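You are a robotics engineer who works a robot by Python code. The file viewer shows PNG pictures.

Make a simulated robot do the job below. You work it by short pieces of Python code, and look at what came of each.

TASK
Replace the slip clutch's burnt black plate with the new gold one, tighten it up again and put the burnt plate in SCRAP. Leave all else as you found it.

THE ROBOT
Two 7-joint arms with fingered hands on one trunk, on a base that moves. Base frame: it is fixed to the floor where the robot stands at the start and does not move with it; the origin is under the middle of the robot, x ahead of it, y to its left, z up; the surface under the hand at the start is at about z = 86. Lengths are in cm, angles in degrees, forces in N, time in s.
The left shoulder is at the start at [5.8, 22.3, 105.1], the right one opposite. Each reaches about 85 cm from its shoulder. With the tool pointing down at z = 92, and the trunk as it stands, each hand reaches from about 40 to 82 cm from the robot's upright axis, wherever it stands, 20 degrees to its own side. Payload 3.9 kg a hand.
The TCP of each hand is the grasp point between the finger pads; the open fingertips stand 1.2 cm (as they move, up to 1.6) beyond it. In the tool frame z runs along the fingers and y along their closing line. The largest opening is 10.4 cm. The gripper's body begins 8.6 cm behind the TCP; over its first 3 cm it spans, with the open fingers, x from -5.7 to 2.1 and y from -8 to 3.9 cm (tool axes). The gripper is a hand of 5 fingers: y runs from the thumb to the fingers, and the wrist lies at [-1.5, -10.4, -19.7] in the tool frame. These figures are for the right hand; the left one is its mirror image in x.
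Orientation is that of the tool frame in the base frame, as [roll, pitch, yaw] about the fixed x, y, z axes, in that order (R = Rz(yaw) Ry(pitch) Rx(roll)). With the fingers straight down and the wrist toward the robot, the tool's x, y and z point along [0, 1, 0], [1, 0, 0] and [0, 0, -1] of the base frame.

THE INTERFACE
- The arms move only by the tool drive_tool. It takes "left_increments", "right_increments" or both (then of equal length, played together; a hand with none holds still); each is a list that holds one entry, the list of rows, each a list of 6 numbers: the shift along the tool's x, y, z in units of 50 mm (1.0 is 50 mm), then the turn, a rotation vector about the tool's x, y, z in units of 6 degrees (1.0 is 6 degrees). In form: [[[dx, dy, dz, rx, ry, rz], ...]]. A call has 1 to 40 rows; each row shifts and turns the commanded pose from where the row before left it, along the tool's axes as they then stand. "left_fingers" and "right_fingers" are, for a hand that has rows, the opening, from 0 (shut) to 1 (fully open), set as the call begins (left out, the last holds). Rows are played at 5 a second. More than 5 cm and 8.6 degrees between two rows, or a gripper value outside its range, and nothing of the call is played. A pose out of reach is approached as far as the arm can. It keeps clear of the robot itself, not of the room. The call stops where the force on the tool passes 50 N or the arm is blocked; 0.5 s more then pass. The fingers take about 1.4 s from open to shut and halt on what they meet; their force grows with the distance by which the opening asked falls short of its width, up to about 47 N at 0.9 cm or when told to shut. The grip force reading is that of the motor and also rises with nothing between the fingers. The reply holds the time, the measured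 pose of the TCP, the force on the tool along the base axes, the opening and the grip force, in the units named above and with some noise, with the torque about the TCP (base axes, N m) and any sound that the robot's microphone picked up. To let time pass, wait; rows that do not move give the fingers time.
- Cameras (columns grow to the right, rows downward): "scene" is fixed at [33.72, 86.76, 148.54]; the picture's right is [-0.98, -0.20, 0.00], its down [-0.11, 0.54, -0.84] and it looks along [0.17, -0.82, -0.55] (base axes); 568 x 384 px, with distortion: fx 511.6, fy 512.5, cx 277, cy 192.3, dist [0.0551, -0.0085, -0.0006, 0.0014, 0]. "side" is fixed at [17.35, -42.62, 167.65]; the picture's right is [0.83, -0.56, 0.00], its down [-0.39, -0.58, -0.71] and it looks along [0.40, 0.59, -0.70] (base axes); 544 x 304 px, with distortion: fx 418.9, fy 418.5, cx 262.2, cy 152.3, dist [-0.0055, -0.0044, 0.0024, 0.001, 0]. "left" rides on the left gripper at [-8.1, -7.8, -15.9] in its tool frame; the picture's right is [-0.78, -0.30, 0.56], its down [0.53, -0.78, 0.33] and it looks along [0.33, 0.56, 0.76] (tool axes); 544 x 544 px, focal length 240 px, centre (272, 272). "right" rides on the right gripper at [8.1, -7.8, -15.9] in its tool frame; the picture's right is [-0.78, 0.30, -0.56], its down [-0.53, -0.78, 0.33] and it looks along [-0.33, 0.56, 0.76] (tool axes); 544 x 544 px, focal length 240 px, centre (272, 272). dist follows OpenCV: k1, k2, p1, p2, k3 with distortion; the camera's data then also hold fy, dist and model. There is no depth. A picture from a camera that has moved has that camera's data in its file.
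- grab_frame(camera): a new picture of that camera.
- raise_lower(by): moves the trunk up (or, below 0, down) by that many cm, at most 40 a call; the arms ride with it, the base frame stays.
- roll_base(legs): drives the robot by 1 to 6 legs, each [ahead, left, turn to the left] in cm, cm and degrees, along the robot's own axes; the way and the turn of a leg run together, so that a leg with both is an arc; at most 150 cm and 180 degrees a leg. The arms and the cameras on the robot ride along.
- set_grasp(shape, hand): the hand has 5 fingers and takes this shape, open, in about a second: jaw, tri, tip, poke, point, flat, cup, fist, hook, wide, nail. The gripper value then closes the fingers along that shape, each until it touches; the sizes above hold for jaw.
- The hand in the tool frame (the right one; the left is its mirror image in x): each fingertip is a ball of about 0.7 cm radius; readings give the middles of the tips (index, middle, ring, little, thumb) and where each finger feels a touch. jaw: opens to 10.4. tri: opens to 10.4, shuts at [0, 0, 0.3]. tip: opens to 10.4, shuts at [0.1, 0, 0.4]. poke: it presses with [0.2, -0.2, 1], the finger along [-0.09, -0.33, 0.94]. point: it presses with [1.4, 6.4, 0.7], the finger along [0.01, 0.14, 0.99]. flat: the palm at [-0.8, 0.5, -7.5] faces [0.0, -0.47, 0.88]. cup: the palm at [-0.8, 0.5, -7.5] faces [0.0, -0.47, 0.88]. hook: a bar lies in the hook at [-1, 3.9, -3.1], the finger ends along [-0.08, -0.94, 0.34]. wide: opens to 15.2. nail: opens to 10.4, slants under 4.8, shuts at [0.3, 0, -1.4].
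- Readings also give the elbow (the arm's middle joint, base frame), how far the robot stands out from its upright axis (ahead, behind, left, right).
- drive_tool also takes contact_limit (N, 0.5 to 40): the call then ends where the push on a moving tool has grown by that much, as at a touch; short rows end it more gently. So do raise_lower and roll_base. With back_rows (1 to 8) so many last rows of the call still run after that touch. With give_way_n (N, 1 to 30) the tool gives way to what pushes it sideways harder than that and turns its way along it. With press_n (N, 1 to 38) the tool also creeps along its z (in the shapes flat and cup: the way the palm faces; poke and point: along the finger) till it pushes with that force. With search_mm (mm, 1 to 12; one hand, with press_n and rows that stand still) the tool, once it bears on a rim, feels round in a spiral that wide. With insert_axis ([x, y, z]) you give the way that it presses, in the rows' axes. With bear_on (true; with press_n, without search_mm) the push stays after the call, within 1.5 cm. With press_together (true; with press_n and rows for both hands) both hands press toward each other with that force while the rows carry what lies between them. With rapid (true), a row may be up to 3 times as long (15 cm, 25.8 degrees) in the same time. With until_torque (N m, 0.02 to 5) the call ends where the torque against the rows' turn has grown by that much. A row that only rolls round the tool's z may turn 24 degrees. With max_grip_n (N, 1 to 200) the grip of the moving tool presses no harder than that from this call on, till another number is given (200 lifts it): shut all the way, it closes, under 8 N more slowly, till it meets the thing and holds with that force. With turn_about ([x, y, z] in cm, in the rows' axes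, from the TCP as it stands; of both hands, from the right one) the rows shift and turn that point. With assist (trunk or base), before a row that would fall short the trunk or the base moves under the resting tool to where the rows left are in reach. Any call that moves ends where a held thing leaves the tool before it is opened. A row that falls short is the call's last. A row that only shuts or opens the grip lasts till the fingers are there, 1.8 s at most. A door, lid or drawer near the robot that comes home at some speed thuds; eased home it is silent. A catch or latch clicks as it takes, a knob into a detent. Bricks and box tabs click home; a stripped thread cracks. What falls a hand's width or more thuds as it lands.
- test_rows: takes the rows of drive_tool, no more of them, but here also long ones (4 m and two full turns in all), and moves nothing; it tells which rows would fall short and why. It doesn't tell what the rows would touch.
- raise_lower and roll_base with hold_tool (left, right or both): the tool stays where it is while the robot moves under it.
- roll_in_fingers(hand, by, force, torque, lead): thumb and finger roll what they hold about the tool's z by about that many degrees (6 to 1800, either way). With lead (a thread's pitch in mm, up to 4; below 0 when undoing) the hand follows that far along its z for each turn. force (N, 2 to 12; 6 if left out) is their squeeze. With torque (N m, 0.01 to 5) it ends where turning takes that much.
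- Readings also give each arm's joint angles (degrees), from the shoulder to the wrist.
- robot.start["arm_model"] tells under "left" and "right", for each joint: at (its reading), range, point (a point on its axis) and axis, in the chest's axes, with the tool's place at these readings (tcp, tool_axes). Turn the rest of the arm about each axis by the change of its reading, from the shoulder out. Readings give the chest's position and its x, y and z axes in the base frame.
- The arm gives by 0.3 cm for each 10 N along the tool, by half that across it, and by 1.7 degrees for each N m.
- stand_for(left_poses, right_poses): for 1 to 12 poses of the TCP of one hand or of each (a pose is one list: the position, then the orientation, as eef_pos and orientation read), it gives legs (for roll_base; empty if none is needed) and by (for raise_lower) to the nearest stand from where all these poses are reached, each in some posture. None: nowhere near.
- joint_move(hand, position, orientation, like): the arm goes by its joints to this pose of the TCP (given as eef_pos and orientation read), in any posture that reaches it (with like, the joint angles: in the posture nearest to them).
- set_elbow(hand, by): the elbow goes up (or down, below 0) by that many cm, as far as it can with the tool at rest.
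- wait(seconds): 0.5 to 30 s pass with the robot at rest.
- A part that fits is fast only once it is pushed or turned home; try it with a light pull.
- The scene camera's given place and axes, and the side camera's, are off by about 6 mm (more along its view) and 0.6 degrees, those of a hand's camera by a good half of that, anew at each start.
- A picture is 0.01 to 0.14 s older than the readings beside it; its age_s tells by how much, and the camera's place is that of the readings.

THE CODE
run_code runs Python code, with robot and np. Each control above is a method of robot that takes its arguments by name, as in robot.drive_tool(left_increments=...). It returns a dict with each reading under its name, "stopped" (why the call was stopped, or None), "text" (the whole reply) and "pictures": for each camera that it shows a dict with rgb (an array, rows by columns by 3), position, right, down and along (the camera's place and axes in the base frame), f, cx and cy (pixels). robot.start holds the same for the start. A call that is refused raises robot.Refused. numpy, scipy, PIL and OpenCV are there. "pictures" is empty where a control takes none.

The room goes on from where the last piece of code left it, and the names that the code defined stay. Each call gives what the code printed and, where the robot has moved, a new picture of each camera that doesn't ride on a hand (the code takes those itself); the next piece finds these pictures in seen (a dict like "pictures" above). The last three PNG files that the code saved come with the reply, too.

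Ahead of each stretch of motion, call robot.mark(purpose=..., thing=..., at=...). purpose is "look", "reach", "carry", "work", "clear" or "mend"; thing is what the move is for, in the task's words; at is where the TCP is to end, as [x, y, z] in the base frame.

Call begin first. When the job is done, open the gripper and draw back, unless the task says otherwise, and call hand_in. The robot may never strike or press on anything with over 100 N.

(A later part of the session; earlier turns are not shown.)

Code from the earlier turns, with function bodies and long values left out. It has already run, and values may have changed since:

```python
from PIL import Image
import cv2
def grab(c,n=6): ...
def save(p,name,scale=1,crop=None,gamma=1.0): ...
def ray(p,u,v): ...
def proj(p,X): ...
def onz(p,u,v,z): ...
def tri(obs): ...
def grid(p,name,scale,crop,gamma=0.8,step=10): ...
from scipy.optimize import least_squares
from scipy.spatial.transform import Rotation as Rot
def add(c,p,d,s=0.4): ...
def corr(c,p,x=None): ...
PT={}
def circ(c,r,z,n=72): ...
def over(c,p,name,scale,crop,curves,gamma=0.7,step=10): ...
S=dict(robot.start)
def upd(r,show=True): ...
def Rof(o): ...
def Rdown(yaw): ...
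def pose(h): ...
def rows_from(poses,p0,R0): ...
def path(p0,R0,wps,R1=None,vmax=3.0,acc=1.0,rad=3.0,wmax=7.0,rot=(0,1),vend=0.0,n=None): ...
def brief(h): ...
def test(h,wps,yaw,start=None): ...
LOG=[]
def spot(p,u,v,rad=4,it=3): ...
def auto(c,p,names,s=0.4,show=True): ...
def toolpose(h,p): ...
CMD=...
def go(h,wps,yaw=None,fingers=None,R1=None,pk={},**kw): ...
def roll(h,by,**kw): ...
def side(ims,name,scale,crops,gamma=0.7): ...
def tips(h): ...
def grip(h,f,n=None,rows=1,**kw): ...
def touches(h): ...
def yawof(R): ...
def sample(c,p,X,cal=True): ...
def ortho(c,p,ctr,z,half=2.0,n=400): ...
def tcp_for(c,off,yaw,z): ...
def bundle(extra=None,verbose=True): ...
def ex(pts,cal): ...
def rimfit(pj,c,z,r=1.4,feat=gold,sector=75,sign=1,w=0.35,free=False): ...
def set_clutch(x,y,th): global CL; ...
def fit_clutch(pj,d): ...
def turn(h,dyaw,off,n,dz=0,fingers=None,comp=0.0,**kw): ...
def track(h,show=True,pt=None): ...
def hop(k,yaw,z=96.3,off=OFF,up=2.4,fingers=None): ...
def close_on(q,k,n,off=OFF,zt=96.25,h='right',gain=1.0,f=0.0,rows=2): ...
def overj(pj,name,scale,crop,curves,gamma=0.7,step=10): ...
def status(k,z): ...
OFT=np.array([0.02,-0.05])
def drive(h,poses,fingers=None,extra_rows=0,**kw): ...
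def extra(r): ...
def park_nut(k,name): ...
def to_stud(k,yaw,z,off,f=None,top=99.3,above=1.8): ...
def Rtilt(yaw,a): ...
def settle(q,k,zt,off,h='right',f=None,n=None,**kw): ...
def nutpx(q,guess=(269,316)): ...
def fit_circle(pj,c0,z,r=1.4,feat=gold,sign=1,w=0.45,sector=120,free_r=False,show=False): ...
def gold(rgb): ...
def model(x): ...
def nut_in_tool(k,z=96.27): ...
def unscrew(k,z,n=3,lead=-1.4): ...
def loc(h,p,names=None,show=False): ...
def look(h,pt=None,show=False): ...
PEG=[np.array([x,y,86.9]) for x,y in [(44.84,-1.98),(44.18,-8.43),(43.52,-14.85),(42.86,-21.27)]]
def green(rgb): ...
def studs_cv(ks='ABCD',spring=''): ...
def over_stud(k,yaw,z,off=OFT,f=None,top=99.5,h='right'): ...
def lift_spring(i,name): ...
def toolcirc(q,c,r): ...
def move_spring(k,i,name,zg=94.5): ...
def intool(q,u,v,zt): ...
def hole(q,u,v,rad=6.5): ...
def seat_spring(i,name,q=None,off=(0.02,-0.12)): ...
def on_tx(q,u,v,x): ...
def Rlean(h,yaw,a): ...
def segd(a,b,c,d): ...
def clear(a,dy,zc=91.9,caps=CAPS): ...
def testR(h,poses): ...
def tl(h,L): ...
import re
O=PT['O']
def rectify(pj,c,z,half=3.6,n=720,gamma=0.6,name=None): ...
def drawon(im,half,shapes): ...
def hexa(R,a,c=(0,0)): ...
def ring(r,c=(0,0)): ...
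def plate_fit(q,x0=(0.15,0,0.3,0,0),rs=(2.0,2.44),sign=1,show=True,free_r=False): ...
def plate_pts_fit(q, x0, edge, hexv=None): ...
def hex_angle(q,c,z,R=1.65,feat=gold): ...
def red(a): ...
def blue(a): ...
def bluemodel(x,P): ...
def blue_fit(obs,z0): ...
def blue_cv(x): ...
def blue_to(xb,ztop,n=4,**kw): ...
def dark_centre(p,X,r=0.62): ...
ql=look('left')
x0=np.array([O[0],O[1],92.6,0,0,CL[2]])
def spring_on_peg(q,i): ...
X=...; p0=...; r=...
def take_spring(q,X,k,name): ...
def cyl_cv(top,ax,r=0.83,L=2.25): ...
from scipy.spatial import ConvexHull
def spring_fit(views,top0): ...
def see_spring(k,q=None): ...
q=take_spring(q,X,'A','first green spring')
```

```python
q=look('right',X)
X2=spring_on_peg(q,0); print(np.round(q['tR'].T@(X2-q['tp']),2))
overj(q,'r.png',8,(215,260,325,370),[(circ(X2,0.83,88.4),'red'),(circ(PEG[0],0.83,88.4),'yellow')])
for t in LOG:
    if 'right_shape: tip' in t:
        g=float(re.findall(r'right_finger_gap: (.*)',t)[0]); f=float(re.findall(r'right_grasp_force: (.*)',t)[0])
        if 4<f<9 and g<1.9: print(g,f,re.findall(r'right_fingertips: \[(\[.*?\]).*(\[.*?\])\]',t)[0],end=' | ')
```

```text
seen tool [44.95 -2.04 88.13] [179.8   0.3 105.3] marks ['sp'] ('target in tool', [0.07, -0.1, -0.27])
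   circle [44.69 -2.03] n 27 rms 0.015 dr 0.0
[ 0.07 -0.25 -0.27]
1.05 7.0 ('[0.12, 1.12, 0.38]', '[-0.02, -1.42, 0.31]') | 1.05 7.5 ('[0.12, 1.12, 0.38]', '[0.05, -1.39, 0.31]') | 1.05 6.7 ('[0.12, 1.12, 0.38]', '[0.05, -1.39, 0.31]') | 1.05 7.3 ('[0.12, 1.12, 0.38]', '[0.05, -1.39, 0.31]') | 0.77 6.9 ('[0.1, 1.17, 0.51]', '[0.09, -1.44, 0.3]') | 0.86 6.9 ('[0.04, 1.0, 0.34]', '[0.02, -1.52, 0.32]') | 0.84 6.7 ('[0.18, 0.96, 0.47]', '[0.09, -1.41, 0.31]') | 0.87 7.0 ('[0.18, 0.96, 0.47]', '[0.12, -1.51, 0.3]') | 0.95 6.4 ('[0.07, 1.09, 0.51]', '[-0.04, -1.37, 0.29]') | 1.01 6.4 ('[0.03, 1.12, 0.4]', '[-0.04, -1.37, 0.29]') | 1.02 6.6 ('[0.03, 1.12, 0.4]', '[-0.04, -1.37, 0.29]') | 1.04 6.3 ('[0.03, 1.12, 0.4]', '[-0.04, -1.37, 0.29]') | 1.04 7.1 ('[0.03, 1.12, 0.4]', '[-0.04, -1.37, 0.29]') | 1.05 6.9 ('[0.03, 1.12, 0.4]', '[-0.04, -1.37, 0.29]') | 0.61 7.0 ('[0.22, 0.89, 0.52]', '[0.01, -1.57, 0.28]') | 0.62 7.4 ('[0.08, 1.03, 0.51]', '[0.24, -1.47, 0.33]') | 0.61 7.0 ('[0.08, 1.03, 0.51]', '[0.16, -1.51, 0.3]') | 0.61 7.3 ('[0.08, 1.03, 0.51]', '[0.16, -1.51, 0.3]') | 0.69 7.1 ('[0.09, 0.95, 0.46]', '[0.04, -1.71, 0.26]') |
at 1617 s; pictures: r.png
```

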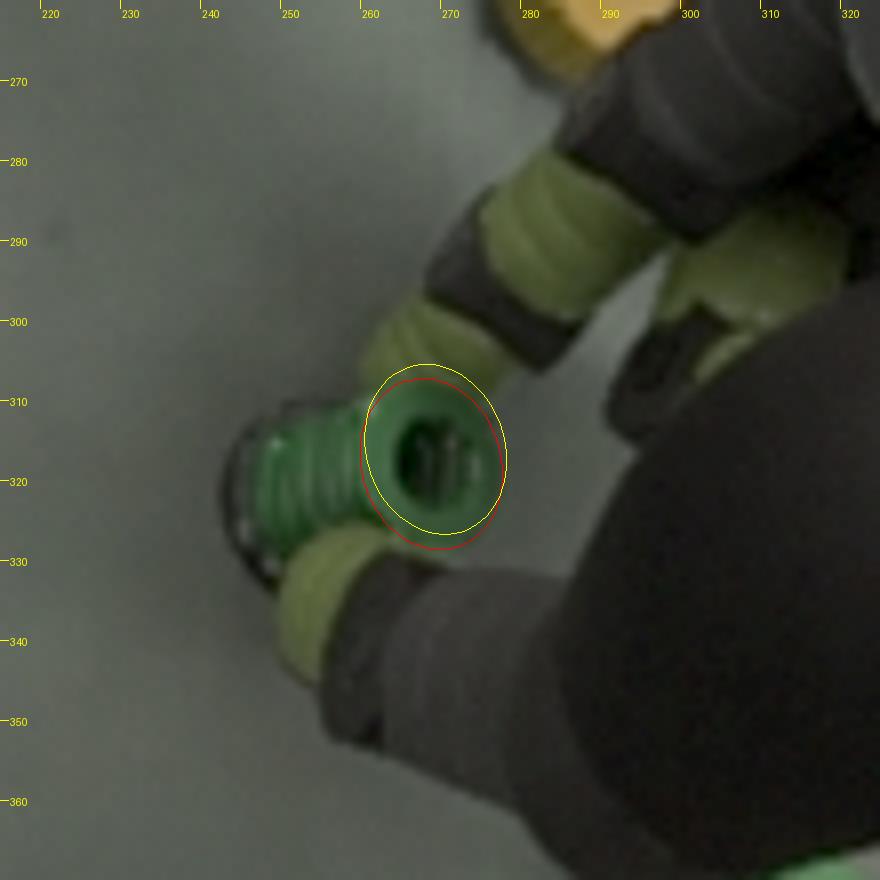

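```python
def carry_spring(k,name,off=(0.06,-0.22)):
    robot.mark(purpose='carry',thing=name+' onto its stud',at=[float(PT[k][0]),float(PT[k][1]),94.6])
    p0=CMD['right'][0]
    r=go('right',[p0+[0,0,1.3]],pk=dict(vmax=0.5,acc=0.3,vend=0.4),contact_limit=6)
    if r['stopped']: return None
    p0=CMD['right'][0]; t=tcp_for(PT[k],off,105,98.7)
    r=go('right',[p0+[0,0,5.0],[p0[0]*0.5+t[0]*0.5,3.0,100.2],[t[0],t[1],100.2],t],105,pk=dict(vmax=2.2,acc=0.5,rad=3.0),extra_rows=1); tips('right')
    return look('right',PT[k])
def take_spring(q,X,k,name):
    r=settle(q,X,88.15,(0.04,-0.2))
    q=look('right',X)
    r=close_on(q,X,7,off=(0.04,-0.2),zt=88.1,f=0.0,rows=2,gain=0.7)
    if S['right_grasp_force']<4 or not 0.45<S['right_finger_gap']<1.4: print('no grip'); return None
    return carry_spring(k,name)
q=carry_spring('A','first green spring')
if q: xs,b=see_spring('A',q)
```

```text
right t 1618.2 pos [45.19, -2.08, 89.63] ori [180.0, 0.4, 105.4] F [-0.2, -0.3, -0.5] T [0.01, 0.02, 0.03] gap 1.05 grip 7.2 stopped None
    err [ 0.17 -0.08  0.03]
right t 1621.9 pos [51.83, 14.54, 98.82] ori [180.0, 0.4, 105.4] F [1.4, -0.6, -0.3] T [-0.01, -0.01, 0.0] gap 0.9 grip 7.0 stopped None
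    err [0.02 0.16 0.12]
    tips [0.1, 1.01, 0.43] [0.05, -1.48, 0.4] touch ['right_touch: [[0.09, 0.46, 0.45], -, -, -, [-0.02, -0.99, 0.28]]'] []
    seen tool [51.71 14.51 98.74] [179.8   0.4 105.4] marks ['gold', 'pm1', 'pfar'] ('target in tool', [-0.07, -0.16, 2.64])
    seen tool [45.05 35.82 98.65] [-179.8   -0.2   65.1] marks ['gold', 'pm1', 'pm2', 'pm3', 'pn1', 'pn2'] 
   spring top [-0.17  0.21  2.94] bottom [-0.05  0.07  0.69] tilt [-3.1  3.6]
at 1622 s; pictures: scene, side, t.png, w.png
```

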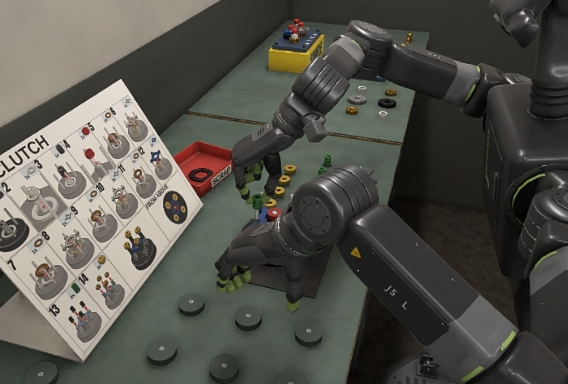

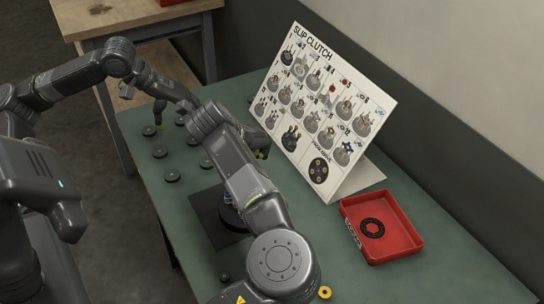

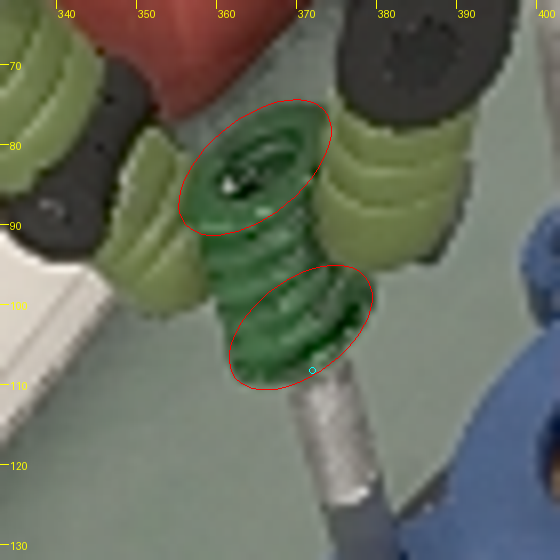

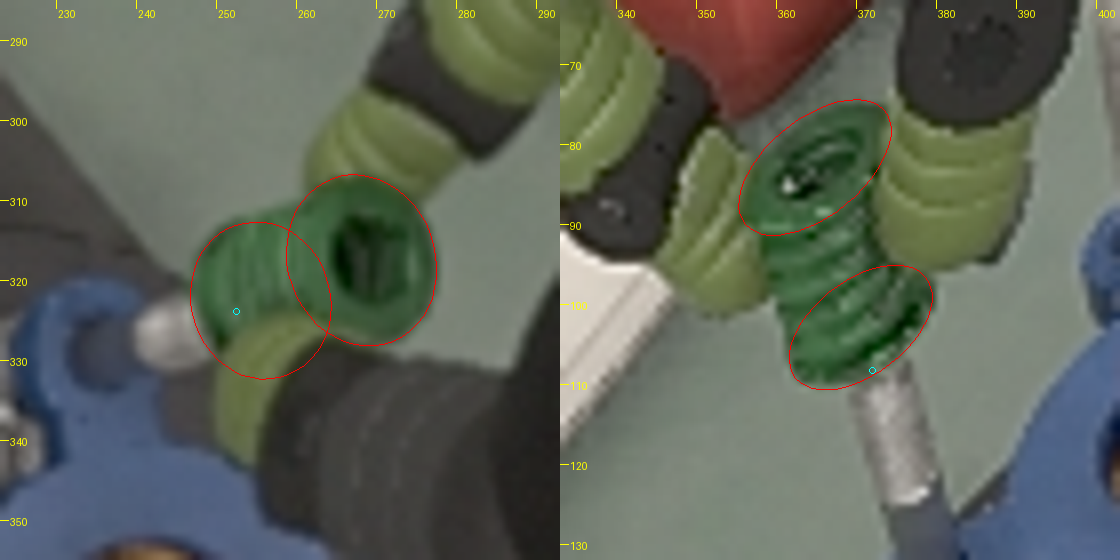

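```python
def put_spring(k,xs,b,name):
    p0,R0=CMD['right']; eb=b-PT[k]; et=xs[:3]-PT[k]
    w1=p0-[eb[0],eb[1],max(eb[2]-0.15,0.1)]; w2=w1-[0,0,0.5]
    w3=p0-[0.8*et[0]+0.2*eb[0],0.8*et[1]+0.2*eb[1],eb[2]+1.9]; w4=w3-[0,0,3.5-1.9+0.35]
    r=go('right',[w1,w2,w3,w4],pk=dict(vmax=0.25,acc=0.15,rad=0.15,vend=0.1),contact_limit=3); tips('right')
    drop=p0[2]-CMD['right'][0][2]-eb[2]; print('   sunk',round(drop,2))
    if drop<3.2: print('not down'); return False
    robot.mark(purpose='clear',thing=name+' on its stud',at=[float(p0[0]),float(p0[1]),98.5])
    r=grip('right',0.30,rows=1); return True
def to_spring(i,name):
    robot.mark(purpose='reach',thing=name+' on its peg',at=[float(PEG[i][0]),float(PEG[i][1]),88.1])
    p0=CMD['right'][0]; t=tcp_for(PEG[i],(0.04,-0.2),105,90.5)
    r=go('right',[[p0[0],p0[1],99.8],[t[0]+0.5,t[1]+2.0,98.0],t],105,fingers=0.30,pk=dict(vmax=2.6,acc=0.5,rad=2.6),extra_rows=1)
    q=look('right',PEG[i]); X=spring_on_peg(q,i)
    overj(q,'r.png',5,(200,255,330,385),[(circ(X,0.83,88.4),'red'),(circ(PEG[i],0.83,88.4),'yellow')])
    return q,X
if put_spring('A',xs,b,'first green spring'):
    q,X=to_spring(1,'second green spring')
    ql=look('left'); overj(ql,'l.png',6,(350,30,500,170),[(PT[k],'red') for k in 'ABCDO'])
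```

```text
right t 1626.4 pos [52.11, 14.2, 94.53] ori [179.9, 0.4, 105.4] F [-0.5, 1.2, 1.4] T [-0.01, -0.03, -0.01] gap 0.93 grip 7.0 stopped stopped in row 19 (right hand): the force on the tool changed by as much as was asked; the commanded pose now lies on the row's line, as far along as the tool got
    tips [0.1, 1.01, 0.43] [-0.04, -1.43, 0.23] touch ['right_touch: [[0.09, 0.49, 0.38], -, -, -, [-0.01, -1.03, 0.36]]'] []
   sunk 3.48
right t 1628.1 pos [52.07, 14.32, 94.58] ori [179.9, 0.4, 105.4] F [0.4, 0.3, -0.5] T [-0.04, -0.01, -0.02] gap 3.06 grip 0.2 stopped None
    err [0.11 0.13 0.05]
    tips [-0.02, 2.28, 0.4] [-0.02, -2.38, 0.34] touch [] ['right_mean force: [-0.15, 0.09, 0.33]']
right t 1632.2 pos [44.42, -8.45, 90.45] ori [179.9, 0.4, 105.4] F [-0.2, 0.4, -0.2] T [-0.01, -0.03, 0.02] gap 3.06 grip 0.0 stopped None
    err [ 0.04 -0.03 -0.05]
    seen tool [44.32 -8.45 90.38] [179.9   0.4 105.3] marks ['sp'] ('target in tool', [0.08, -0.14, 3.48])
   circle [44.08 -8.45] n 41 rms 0.01 dr 0.0
    seen tool [45.04 35.83 98.65] [-179.8   -0.2   65.1] marks ['gold', 'pm1', 'pm2', 'pm3', 'pn1', 'pn2']
at 1632 s; pictures: scene, side, r.png, l.png
```

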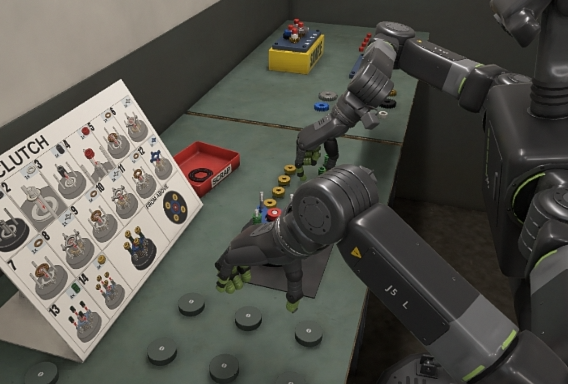

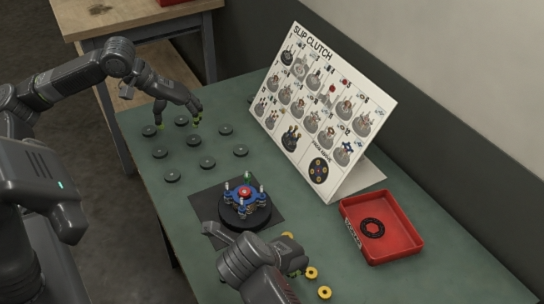

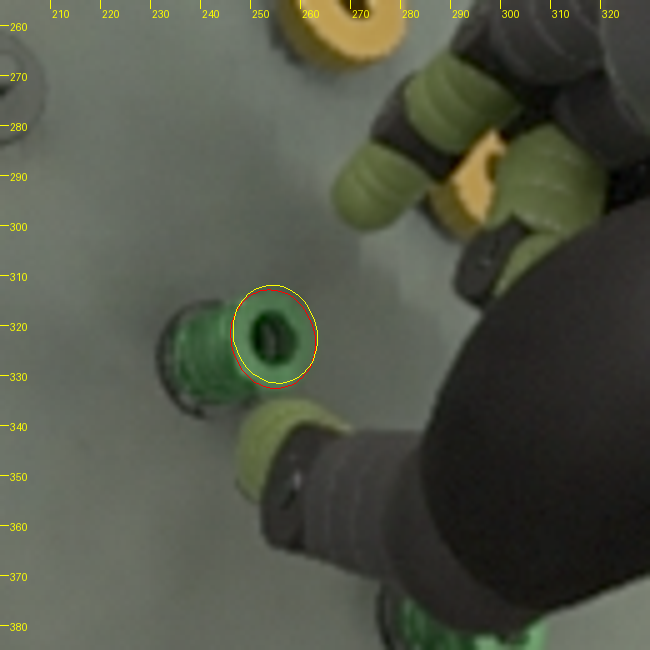

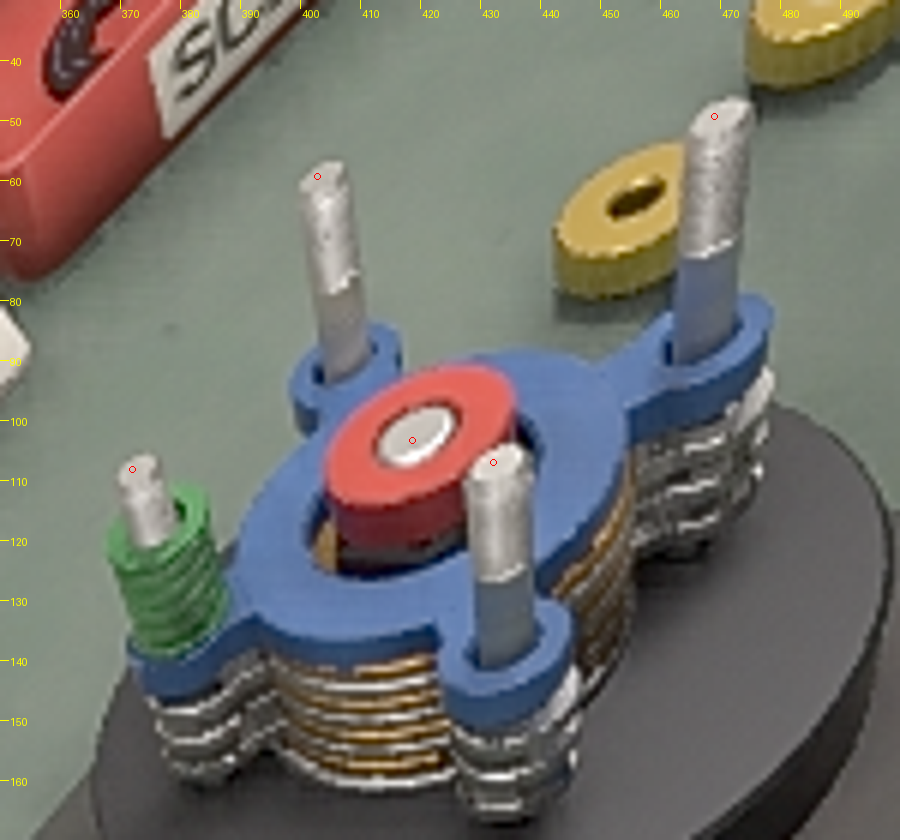

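```python
q=take_spring(q,X,'D','second green spring')
if q: xs,b=see_spring('D',q)
```

```text
right t 1633.5 pos [44.35, -8.37, 88.24] ori [179.9, 0.4, 105.4] F [0.0, 0.0, 0.0] T [-0.03, 0.0, 0.0] gap 3.06 grip 0.1 stopped None
    err [ 0.    0.04 -0.03]
    seen tool [44.35 -8.33 88.14] [179.8   0.3 105.4] marks ['sp'] ('target in tool', [-0.04, -0.28, -0.26])
right t 1635.6 pos [44.47, -8.29, 88.22] ori [179.9, 0.4, 105.3] F [0.7, -0.4, -0.8] T [0.03, -0.01, 0.01] gap 1.21 grip 7.1 stopped None
    err [ 0.16  0.19 -0.01]
    tips [0.05, 1.11, 0.4] [-0.04, -1.35, 0.29] touch ['right_touch: [[0.08, 0.62, 0.35], -, -, -, [0.02, -0.93, 0.25]]'] ['right_mean force: [0.13, 0.01, 0.3]']
right t 1636.7 pos [44.35, -8.43, 89.49] ori [179.9, 0.4, 105.3] F [-0.8, 0.3, -0.7] T [0.02, 0.01, -0.01] gap 1.21 grip 7.0 stopped None
    err [ 0.04  0.05 -0.04]
right t 1640.6 pos [46.24, 13.91, 98.53] ori [179.6, 0.1, 105.3] F [-1.1, 0.2, -0.3] T [-0.01, -0.01, 0.01] gap 1.21 grip 6.5 stopped None
    err [ 0.07 -0.05 -0.17]
    tips [0.05, 1.11, 0.4] [0.04, -1.4, 0.23] touch ['right_touch: [[0.12, 0.65, 0.39], -, -, -, [-0.07, -0.92, 0.37]]'] []
    seen tool [46.1  14.02 98.59] [1.796e+02 1.000e-01 1.053e+02] marks ['gold', 'pm1', 'pm2', 'pfar'] ('target in tool', [-0.0, -0.18, 2.49])
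    seen tool [45.05 35.82 98.66] [-179.8   -0.2   65.1] marks ['gold', 'pm1', 'pm2', 'pm3', 'pn1', 'pn2'] 
   spring top [-0.12  0.22  2.79] bottom [0.12 0.   0.57] tilt [-6.2  5.6]
at 1641 s; pictures: scene, side, t.png, w.png
```

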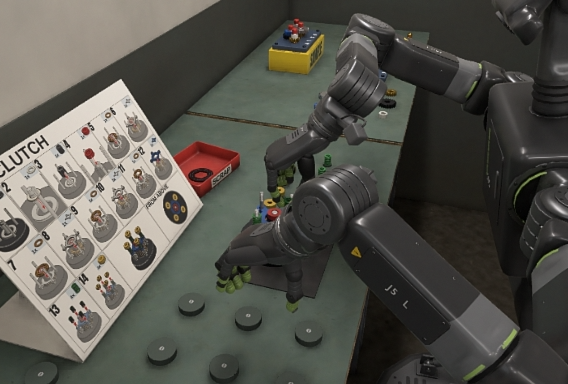

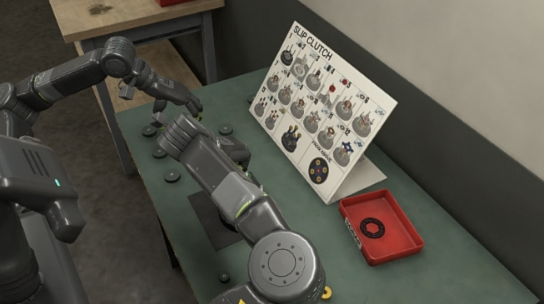

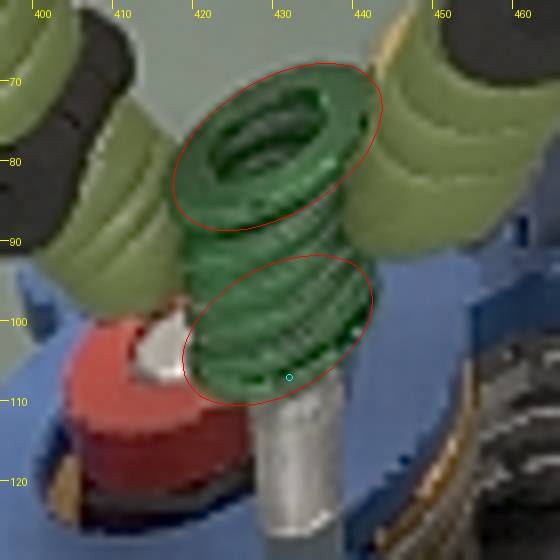

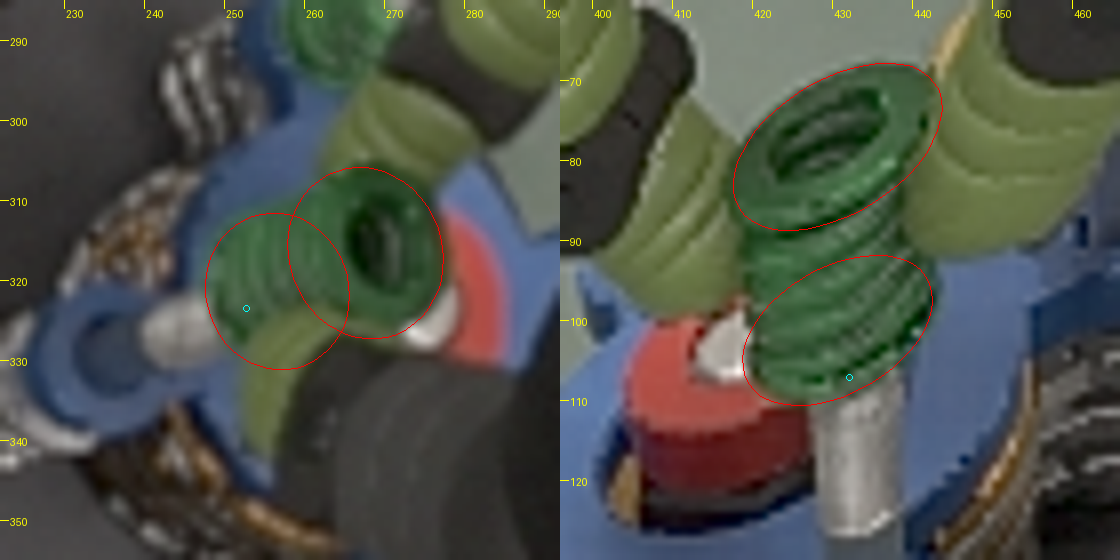

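```python
xs[:2]+=[0.03,-0.07]
if put_spring('D',xs,b,'second green spring'):
    q,X=to_spring(2,'third green spring')
    ql=look('left'); overj(ql,'l.png',6,(350,30,500,170),[(PT[k],'red') for k in 'ABCDO'])
```

```text
right t 1642.4 pos [46.08, 14.11, 97.81] ori [179.6, 0.0, 105.4] F [-0.5, 0.6, 1.8] T [-0.01, -0.03, 0.01] gap 1.21 grip 7.1 stopped stopped in row 6 (right hand): the force on the tool changed by as much as was asked; the commanded pose now lies on the row's line, as far along as the tool got
    tips [0.05, 1.11, 0.4] [0.04, -1.4, 0.23] touch ['right_touch: [[0.1, 0.62, 0.45], -, -, -, [0.04, -0.87, 0.15]]'] []
   sunk 0.32
not down
at 1642 s; pictures: scene, side
```

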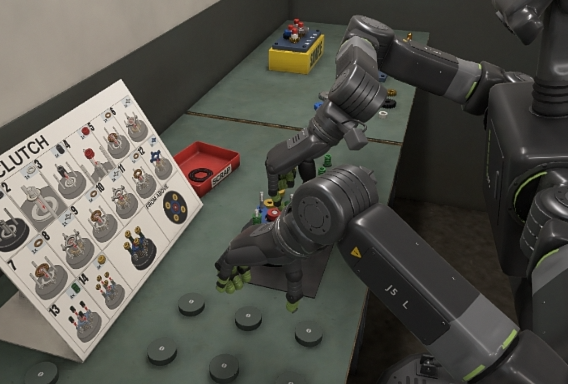

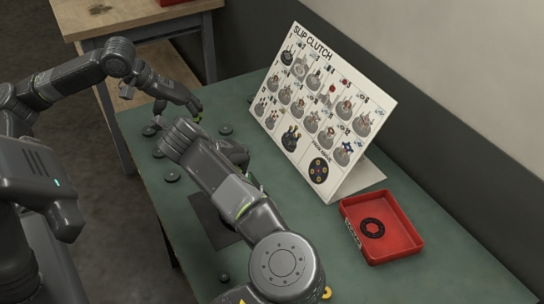

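```python
xs,b=see_spring('D')
q=look('right',PT['D']); Xt=fit_circle(q,xs,xs[2],r=0.83,feat=green,w=0.3,sector=85,show=True); print(np.round(Xt-PT['D'],2))
```

```text
seen tool [45.97 14.1  97.82] [179.6   0.  105.4] marks ['gold', 'pm1', 'pfar'] ('target in tool', [-0.12, -0.07, 1.72])
    seen tool [45.05 35.83 98.62] [-179.7   -0.2   65.1] marks ['gold', 'pm1', 'pm2', 'pm3', 'pn1', 'pn2'] 
   spring top [-0.29  0.31  2.07] bottom [-0.    0.04 -0.14] tilt [-7.4  7. ]
    seen tool [45.97 14.1  97.83] [179.6   0.  105.4] marks ['gold', 'pm1', 'pfar'] ('target in tool', [-0.12, -0.07, 1.73])
   circle [45.82 14.23] n 19 rms 0.013 dr 0.0
[-0.12  0.27  2.07]
at 1642 s; pictures: t.png, w.png
```

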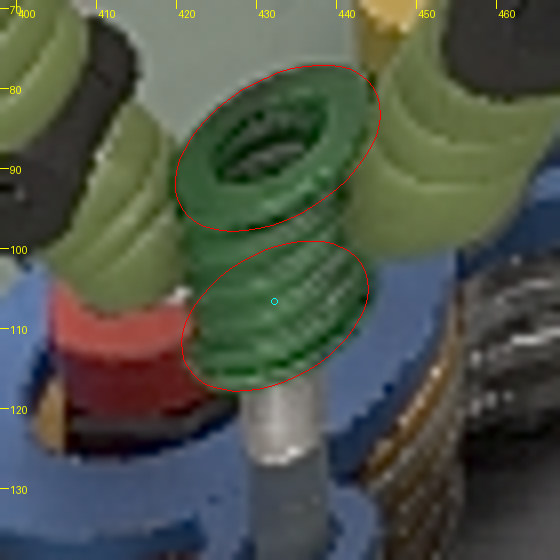

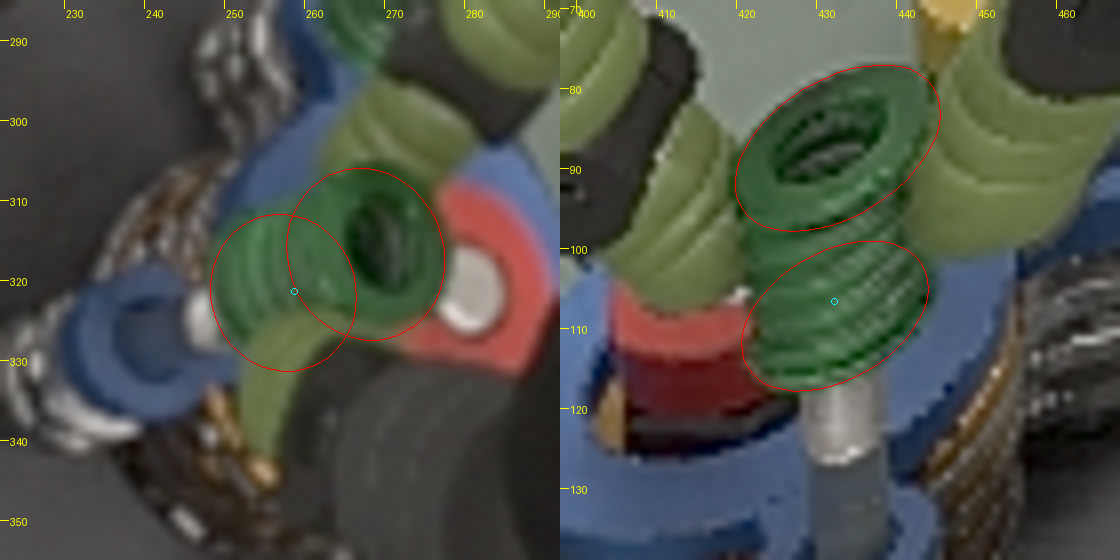

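```python
p0,R0=CMD['right']
r=go('right',[p0+[0.2,-0.28,0.05],p0+[0.2,-0.32,-0.6],p0+[0.2,-0.32,-3.55]],pk=dict(vmax=0.25,acc=0.15,rad=0.15,vend=0.1),contact_limit=3.5); tips('right')
if S['right_eef_pos'][2]<94.9:
    robot.mark(purpose='clear',thing='second green spring on its stud',at=[float(p0[0]),float(p0[1]),98.5])
    r=grip('right',0.30,rows=1)
    q,X=to_spring(2,'third green spring')
    ql=look('left'); overj(ql,'l.png',6,(350,30,500,170),[(PT[k],'red') for k in 'ABCDO'])
else: xs,b=see_spring('D')
```

```text
right t 1646.6 pos [46.17, 13.77, 94.46] ori [179.6, 0.0, 105.4] F [-0.9, 0.4, 2.5] T [-0.03, 0.01, 0.0] gap 1.11 grip 6.9 stopped stopped in row 17 (right hand): the force on the tool changed by as much as was asked; the commanded pose now lies on the row's line, as far along as the tool got
    tips [0.07, 0.97, 0.35] [0.0, -1.4, 0.27] touch ['right_touch: [[0.08, 0.63, 0.41], -, -, -, [0.02, -0.89, 0.29]]'] []
right t 1648.4 pos [46.33, 13.66, 94.41] ori [179.6, 0.0, 105.4] F [-0.5, 0.1, 0.5] T [-0.01, 0.0, 0.01] gap 3.08 grip 0.1 stopped None
    err [ 0.08  0.02 -0.05]
    tips [0.0, 2.25, 0.42] [-0.04, -2.29, 0.42] touch [] ['right_mean force: [0.03, 0.25, 0.52]']
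right t 1652.7 pos [43.85, -14.83, 90.66] ori [179.6, 0.0, 105.4] F [0.7, 0.7, 0.2] T [-0.02, -0.02, -0.01] gap 3.08 grip 0.1 stopped None
    err [0.13 0.01 0.16]
    seen tool [ 43.74 -14.79  90.55] [1.795e+02 1.000e-01 1.052e+02] marks [] ('target in tool', [-0.0, -0.26, 3.65])
   circle [ 43.44 -15.08] n 36 rms 0.004 dr 0.0
    seen tool [45.06 35.8  98.65] [-179.7   -0.2   65.1] marks ['gold', 'pm1', 'pm2', 'pm3', 'pn1', 'pn2']
at 1653 s; pictures: scene, side, r.png, l.png
```

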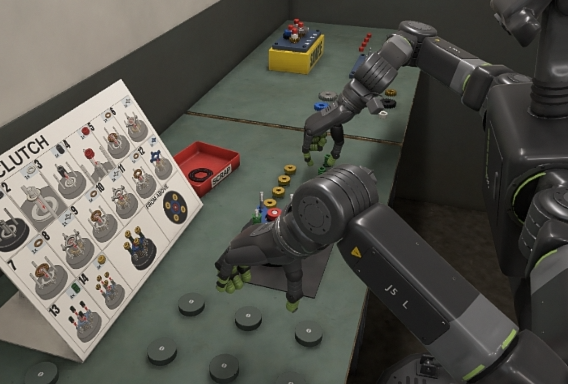

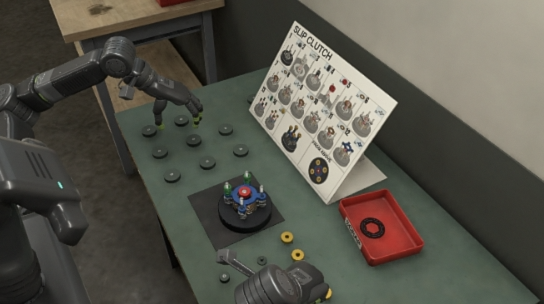

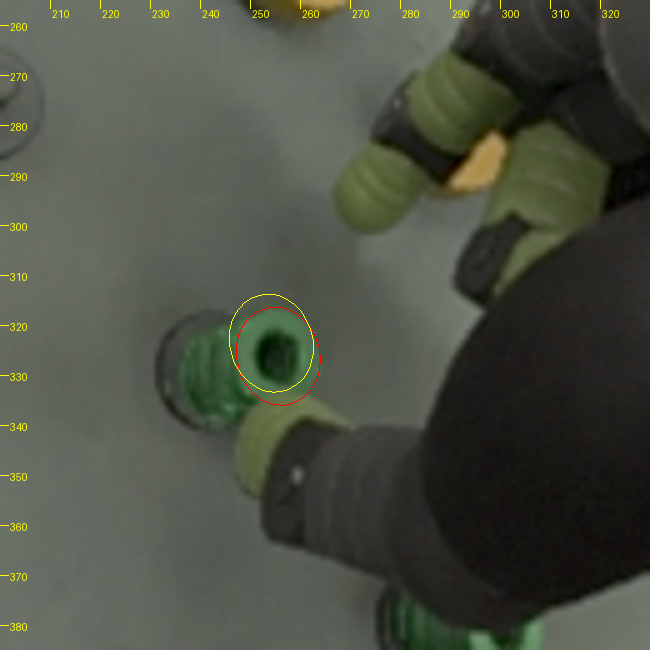

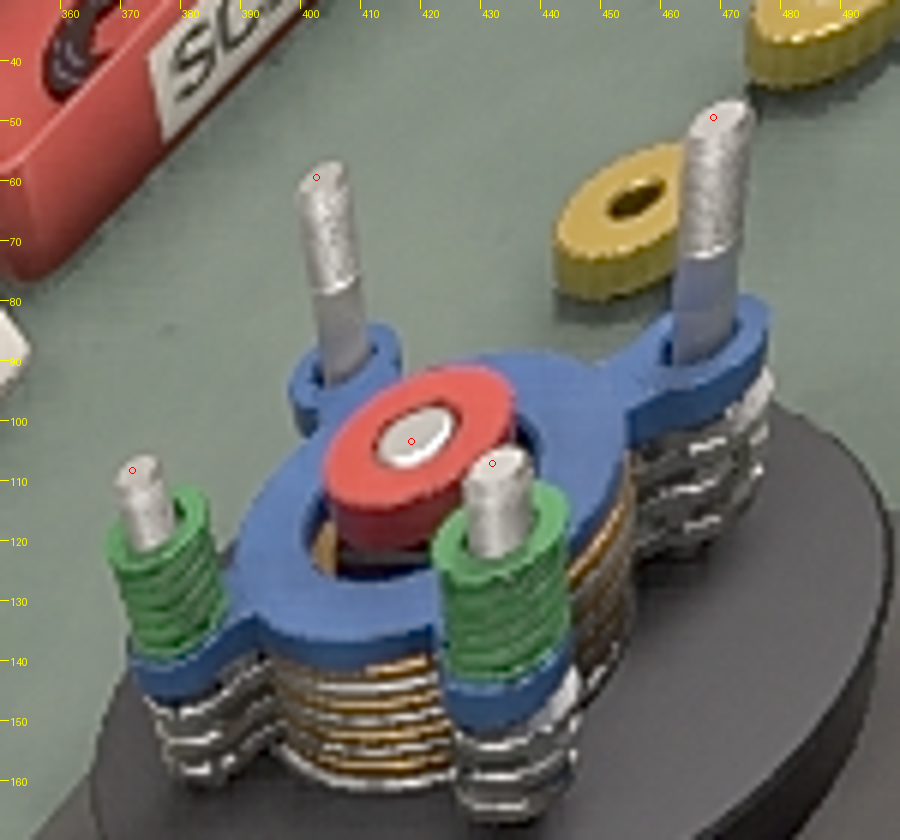

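```python
def put_spring(k,xs,b,name):
    p0,R0=CMD['right']; eb=b-PT[k]; ax=np.array([xs[3],xs[4],1.0]); ax/=np.linalg.norm(ax)
    D=Rot.from_rotvec(0.8*np.cross(ax,[0,0,1.0])).as_matrix(); off=pose('right')[0]-b
    w1=p0-[eb[0],eb[1],max(eb[2]-0.15,0.1)]+(D@off-off); w4=w1-[0,0,3.5+0.15+0.35]
    poses=path(p0,R0,[w1],D@R0,n=3,vmax=0.3,acc=0.3)+path(w1,D@R0,[w4],vmax=0.25,acc=0.12,vend=0.1)
    r=drive('right',poses,contact_limit=3.5); tips('right')
    drop=p0[2]-CMD['right'][0][2]-eb[2]; print('   sunk',round(drop,2))
    if drop<3.2: print('not down'); return False
    robot.mark(purpose='clear',thing=name+' on its stud',at=[float(p0[0]),float(p0[1]),98.5])
    r=grip('right',0.30,rows=1); return True
q=take_spring(q,X,'B','third green spring')
if q: xs,b=see_spring('B',q)
```

```text
right t 1654.0 pos [43.88, -15.06, 88.13] ori [179.6, 0.0, 105.4] F [-0.6, -0.2, 0.4] T [0.01, 0.01, 0.02] gap 3.08 grip 0.2 stopped None
    err [0.25 0.06 0.03]
    seen tool [ 43.74 -15.02  88.07] [179.5  -0.  105.3] marks [] ('target in tool', [0.02, -0.31, -0.33])
right t 1656.0 pos [43.79, -15.14, 88.14] ori [179.6, 0.0, 105.4] F [-0.8, 0.0, 0.5] T [-0.01, 0.03, 0.03] gap 0.91 grip 7.1 stopped None
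    err [0.24 0.01 0.01]
    tips [0.15, 1.1, 0.47] [-0.01, -1.4, 0.31] touch ['right_touch: [[0.12, 0.58, 0.36], -, -, -, [0.02, -0.96, 0.34]]'] ['right_mean force: [-0.09, -0.03, -0.21]']
right t 1657.0 pos [43.76, -15.09, 89.34] ori [179.6, 0.0, 105.4] F [0.3, -0.2, -1.0] T [-0.01, 0.07, 0.01] gap 0.91 grip 6.7 stopped None
    err [ 0.21  0.06 -0.09]
right t 1661.0 pos [52.08, 8.8, 98.81] ori [179.7, 0.0, 105.3] F [0.1, 0.5, -0.5] T [0.0, -0.01, -0.01] gap 0.91 grip 6.7 stopped None
    err [-0.15  0.06  0.11]
    tips [0.15, 1.1, 0.47] [-0.01, -1.4, 0.31] touch ['right_touch: [[0.11, 0.68, 0.39], -, -, -, [-0.03, -0.97, 0.34]]'] []
    seen tool [52.07  8.87 98.92] [179.6   0.  105.3] marks ['gold', 'pfar'] ('target in tool', [-0.11, -0.12, 2.82])
    seen tool [45.05 35.82 98.65] [-179.8   -0.2   65.1] marks ['gold', 'pm1', 'pm2', 'pm3', 'pn1', 'pn2'] 
   spring top [-0.12  0.24  3.22] bottom [-0.06  0.13  0.97] tilt [-1.5  2.6]
at 1661 s; pictures: scene, side, t.png, w.png
```

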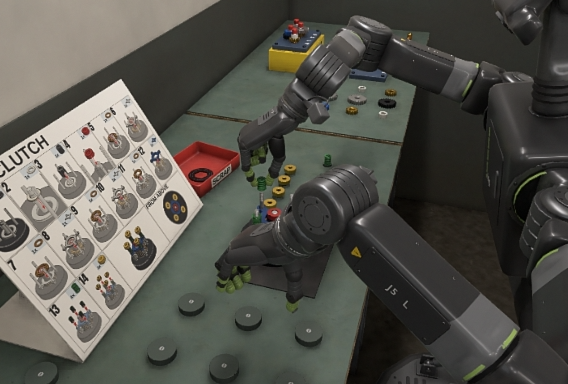

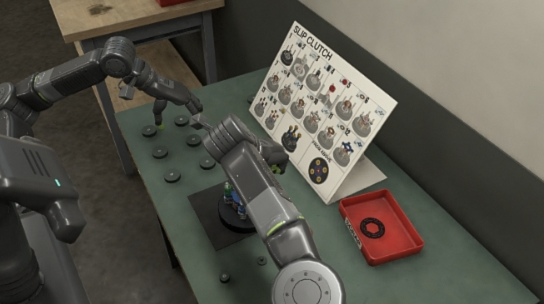

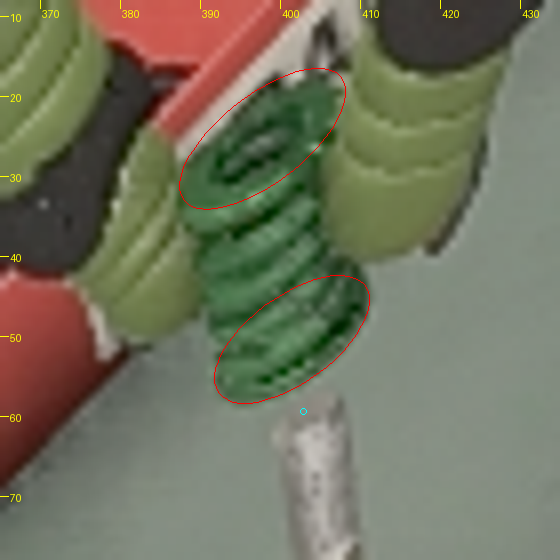

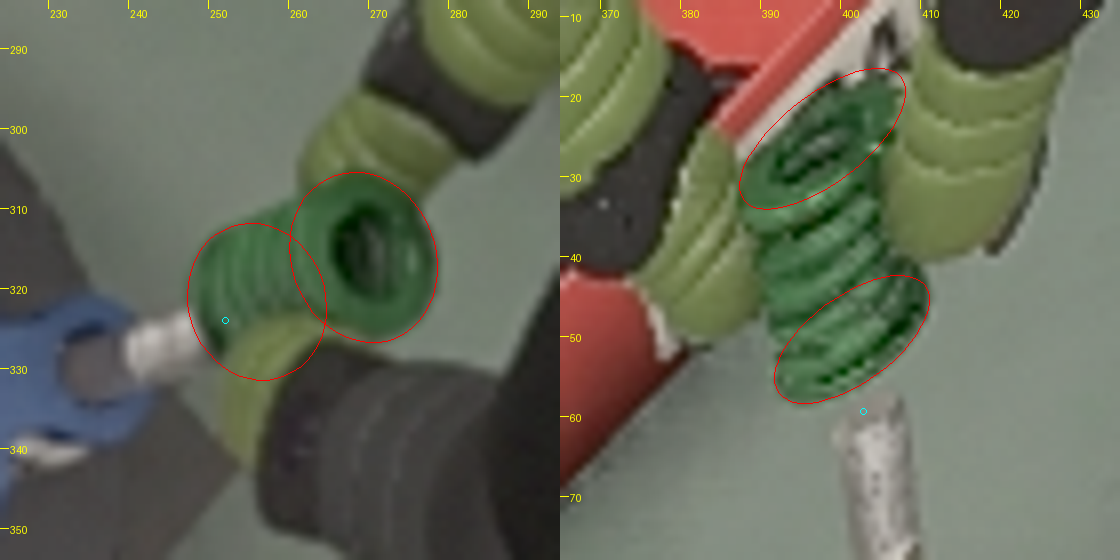

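```python
b=b+[0.06,0,0]
if put_spring('B',xs,b,'third green spring'):
    q,X=to_spring(3,'fourth green spring')
    ql=look('left'); overj(ql,'l.png',6,(350,30,500,170),[(PT[k],'red') for k in 'ABCDO'])
else: xs,b=see_spring('B')
```

```text
right t 1665.5 pos [52.41, 8.55, 94.45] ori [-179.8, -2.2, 105.4] F [0.5, -0.8, 2.3] T [-0.03, 0.03, -0.01] gap 0.95 grip 6.8 stopped stopped in row 20 (right hand): the force on the tool changed by as much as was asked; the commanded pose now lies on the row's line, as far along as the tool got
    tips [0.11, 1.04, 0.4] [0.14, -1.43, 0.28] touch ['right_touch: [[0.08, 0.6, 0.38], -, -, -, [0.09, -0.96, 0.28]]'] []
   sunk 3.28
right t 1667.3 pos [52.35, 8.62, 94.42] ori [-179.8, -2.2, 105.4] F [-0.3, 0.9, -1.3] T [0.03, 0.0, -0.02] gap 2.87 grip 0.1 stopped None
    err [ 0.09  0.08 -0.03]
    tips [0.02, 2.26, 0.44] [-0.05, -2.45, 0.28] touch [] ['right_mean force: [0.07, -0.02, 0.52]']
right t 1672.4 pos [43.29, -21.31, 90.47] ori [179.9, 0.2, 105.3] F [0.1, -0.1, 0.0] T [-0.02, 0.0, 0.0] gap 2.87 grip 0.0 stopped None
    err [ 0.23 -0.05 -0.03]
    seen tool [ 43.26 -21.15  90.44] [179.9   0.2 105.1] marks [] ('target in tool', [-0.0, -0.43, 3.54])
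   circle [ 42.95 -21.4 ] n 39 rms 0.004 dr 0.0
    seen tool [45.03 35.75 98.67] [-179.7   -0.3   65.2] marks ['gold', 'pm1', 'pm2', 'pm3', 'pn1', 'pn2']
at 1672 s; pictures: scene, side, r.png, l.png
```

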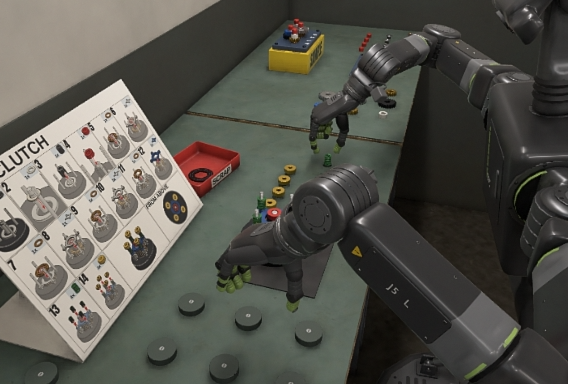

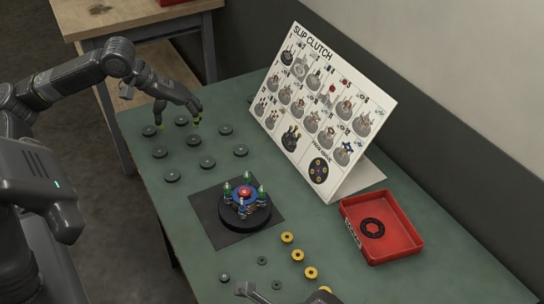

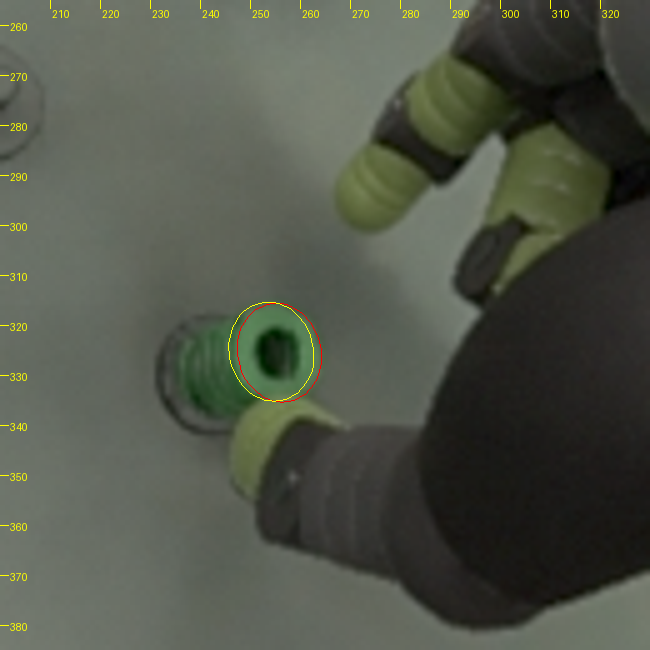

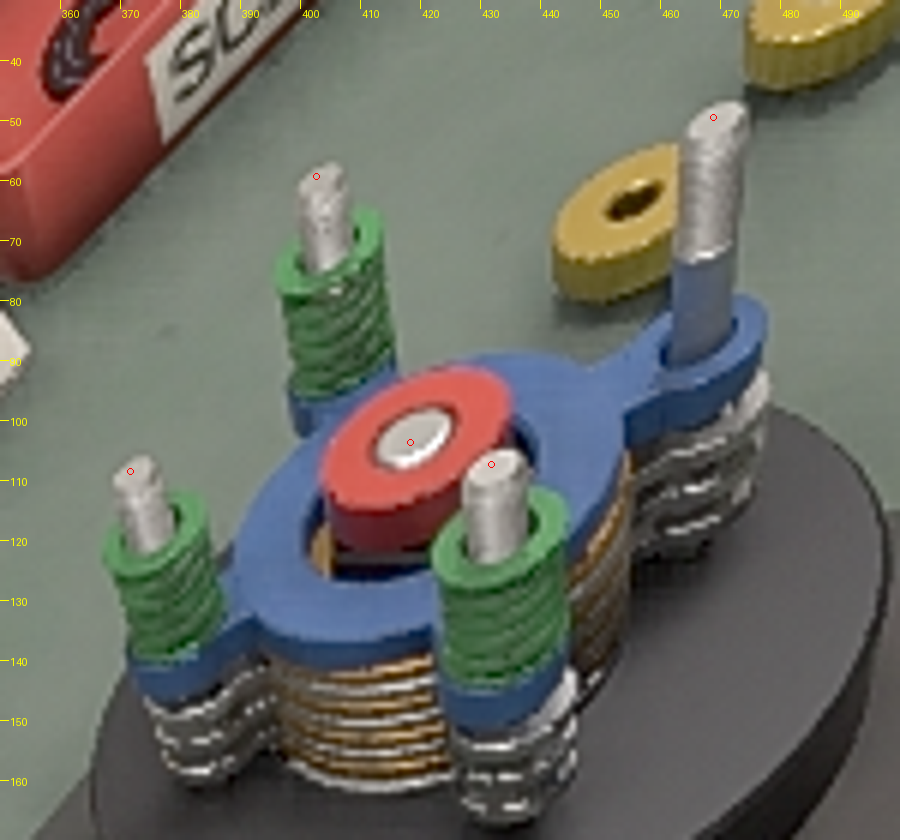

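```python
q=take_spring(q,X,'C','fourth green spring')
if q: xs,b=see_spring('C',q)
```

```text
right t 1673.8 pos [43.17, -21.67, 88.09] ori [179.9, 0.2, 105.3] F [0.4, 0.2, -0.4] T [0.0, -0.02, -0.03] gap 2.87 grip 0.0 stopped None
    err [ 0.21 -0.18 -0.12]
    seen tool [ 43.2  -21.6   88.16] [179.9   0.2 105.2] marks [] ('target in tool', [0.26, -0.18, -0.24])
right t 1674.8 pos [43.04, -21.37, 88.1] ori [179.9, 0.2, 105.3] F [-0.6, 0.3, -0.1] T [-0.02, -0.01, 0.01] gap 0.75 grip 7.7 stopped None
    err [ 0.11 -0.03 -0.05]
    tips [0.11, 0.89, 0.46] [-0.05, -1.67, 0.29] touch ['right_touch: [[0.06, 0.43, 0.6], -, -, -, [-0.02, -1.18, 0.3]]'] ['right_mean force: [-0.15, 0.15, 0.1]']
right t 1675.9 pos [43.0, -21.48, 89.59] ori [179.9, 0.2, 105.3] F [-0.1, 0.2, 0.1] T [0.0, -0.03, 0.0] gap 0.83 grip 7.0 stopped None
    err [ 0.07 -0.14  0.14]
right t 1681.2 pos [46.69, 8.13, 98.54] ori [179.9, 0.3, 105.2] F [-0.1, 0.4, 0.9] T [-0.03, -0.01, -0.02] gap 0.61 grip 7.3 stopped None
    err [ 0.11 -0.19 -0.16]
    tips [-0.01, 1.03, 0.52] [0.2, -1.52, 0.29] touch ['right_touch: [[0.13, 0.59, 0.47], -, -, -, [0.04, -0.93, 0.3]]'] []
    seen tool [46.77  8.21 98.47] [179.8   0.2 105.3] marks ['gold', 'pfar'] ('target in tool', [0.22, -0.37, 2.36])
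    seen tool [45.06 35.82 98.62] [-179.7   -0.2   65.2] marks ['gold', 'pm1', 'pm2', 'pm3', 'pn1', 'pn2'] 
   spring top [0.1  0.05 2.9 ] bottom [ 0.1  -0.14  0.66] tilt [-0.1  4.9]
at 1681 s; pictures: scene, side, t.png, w.png
```

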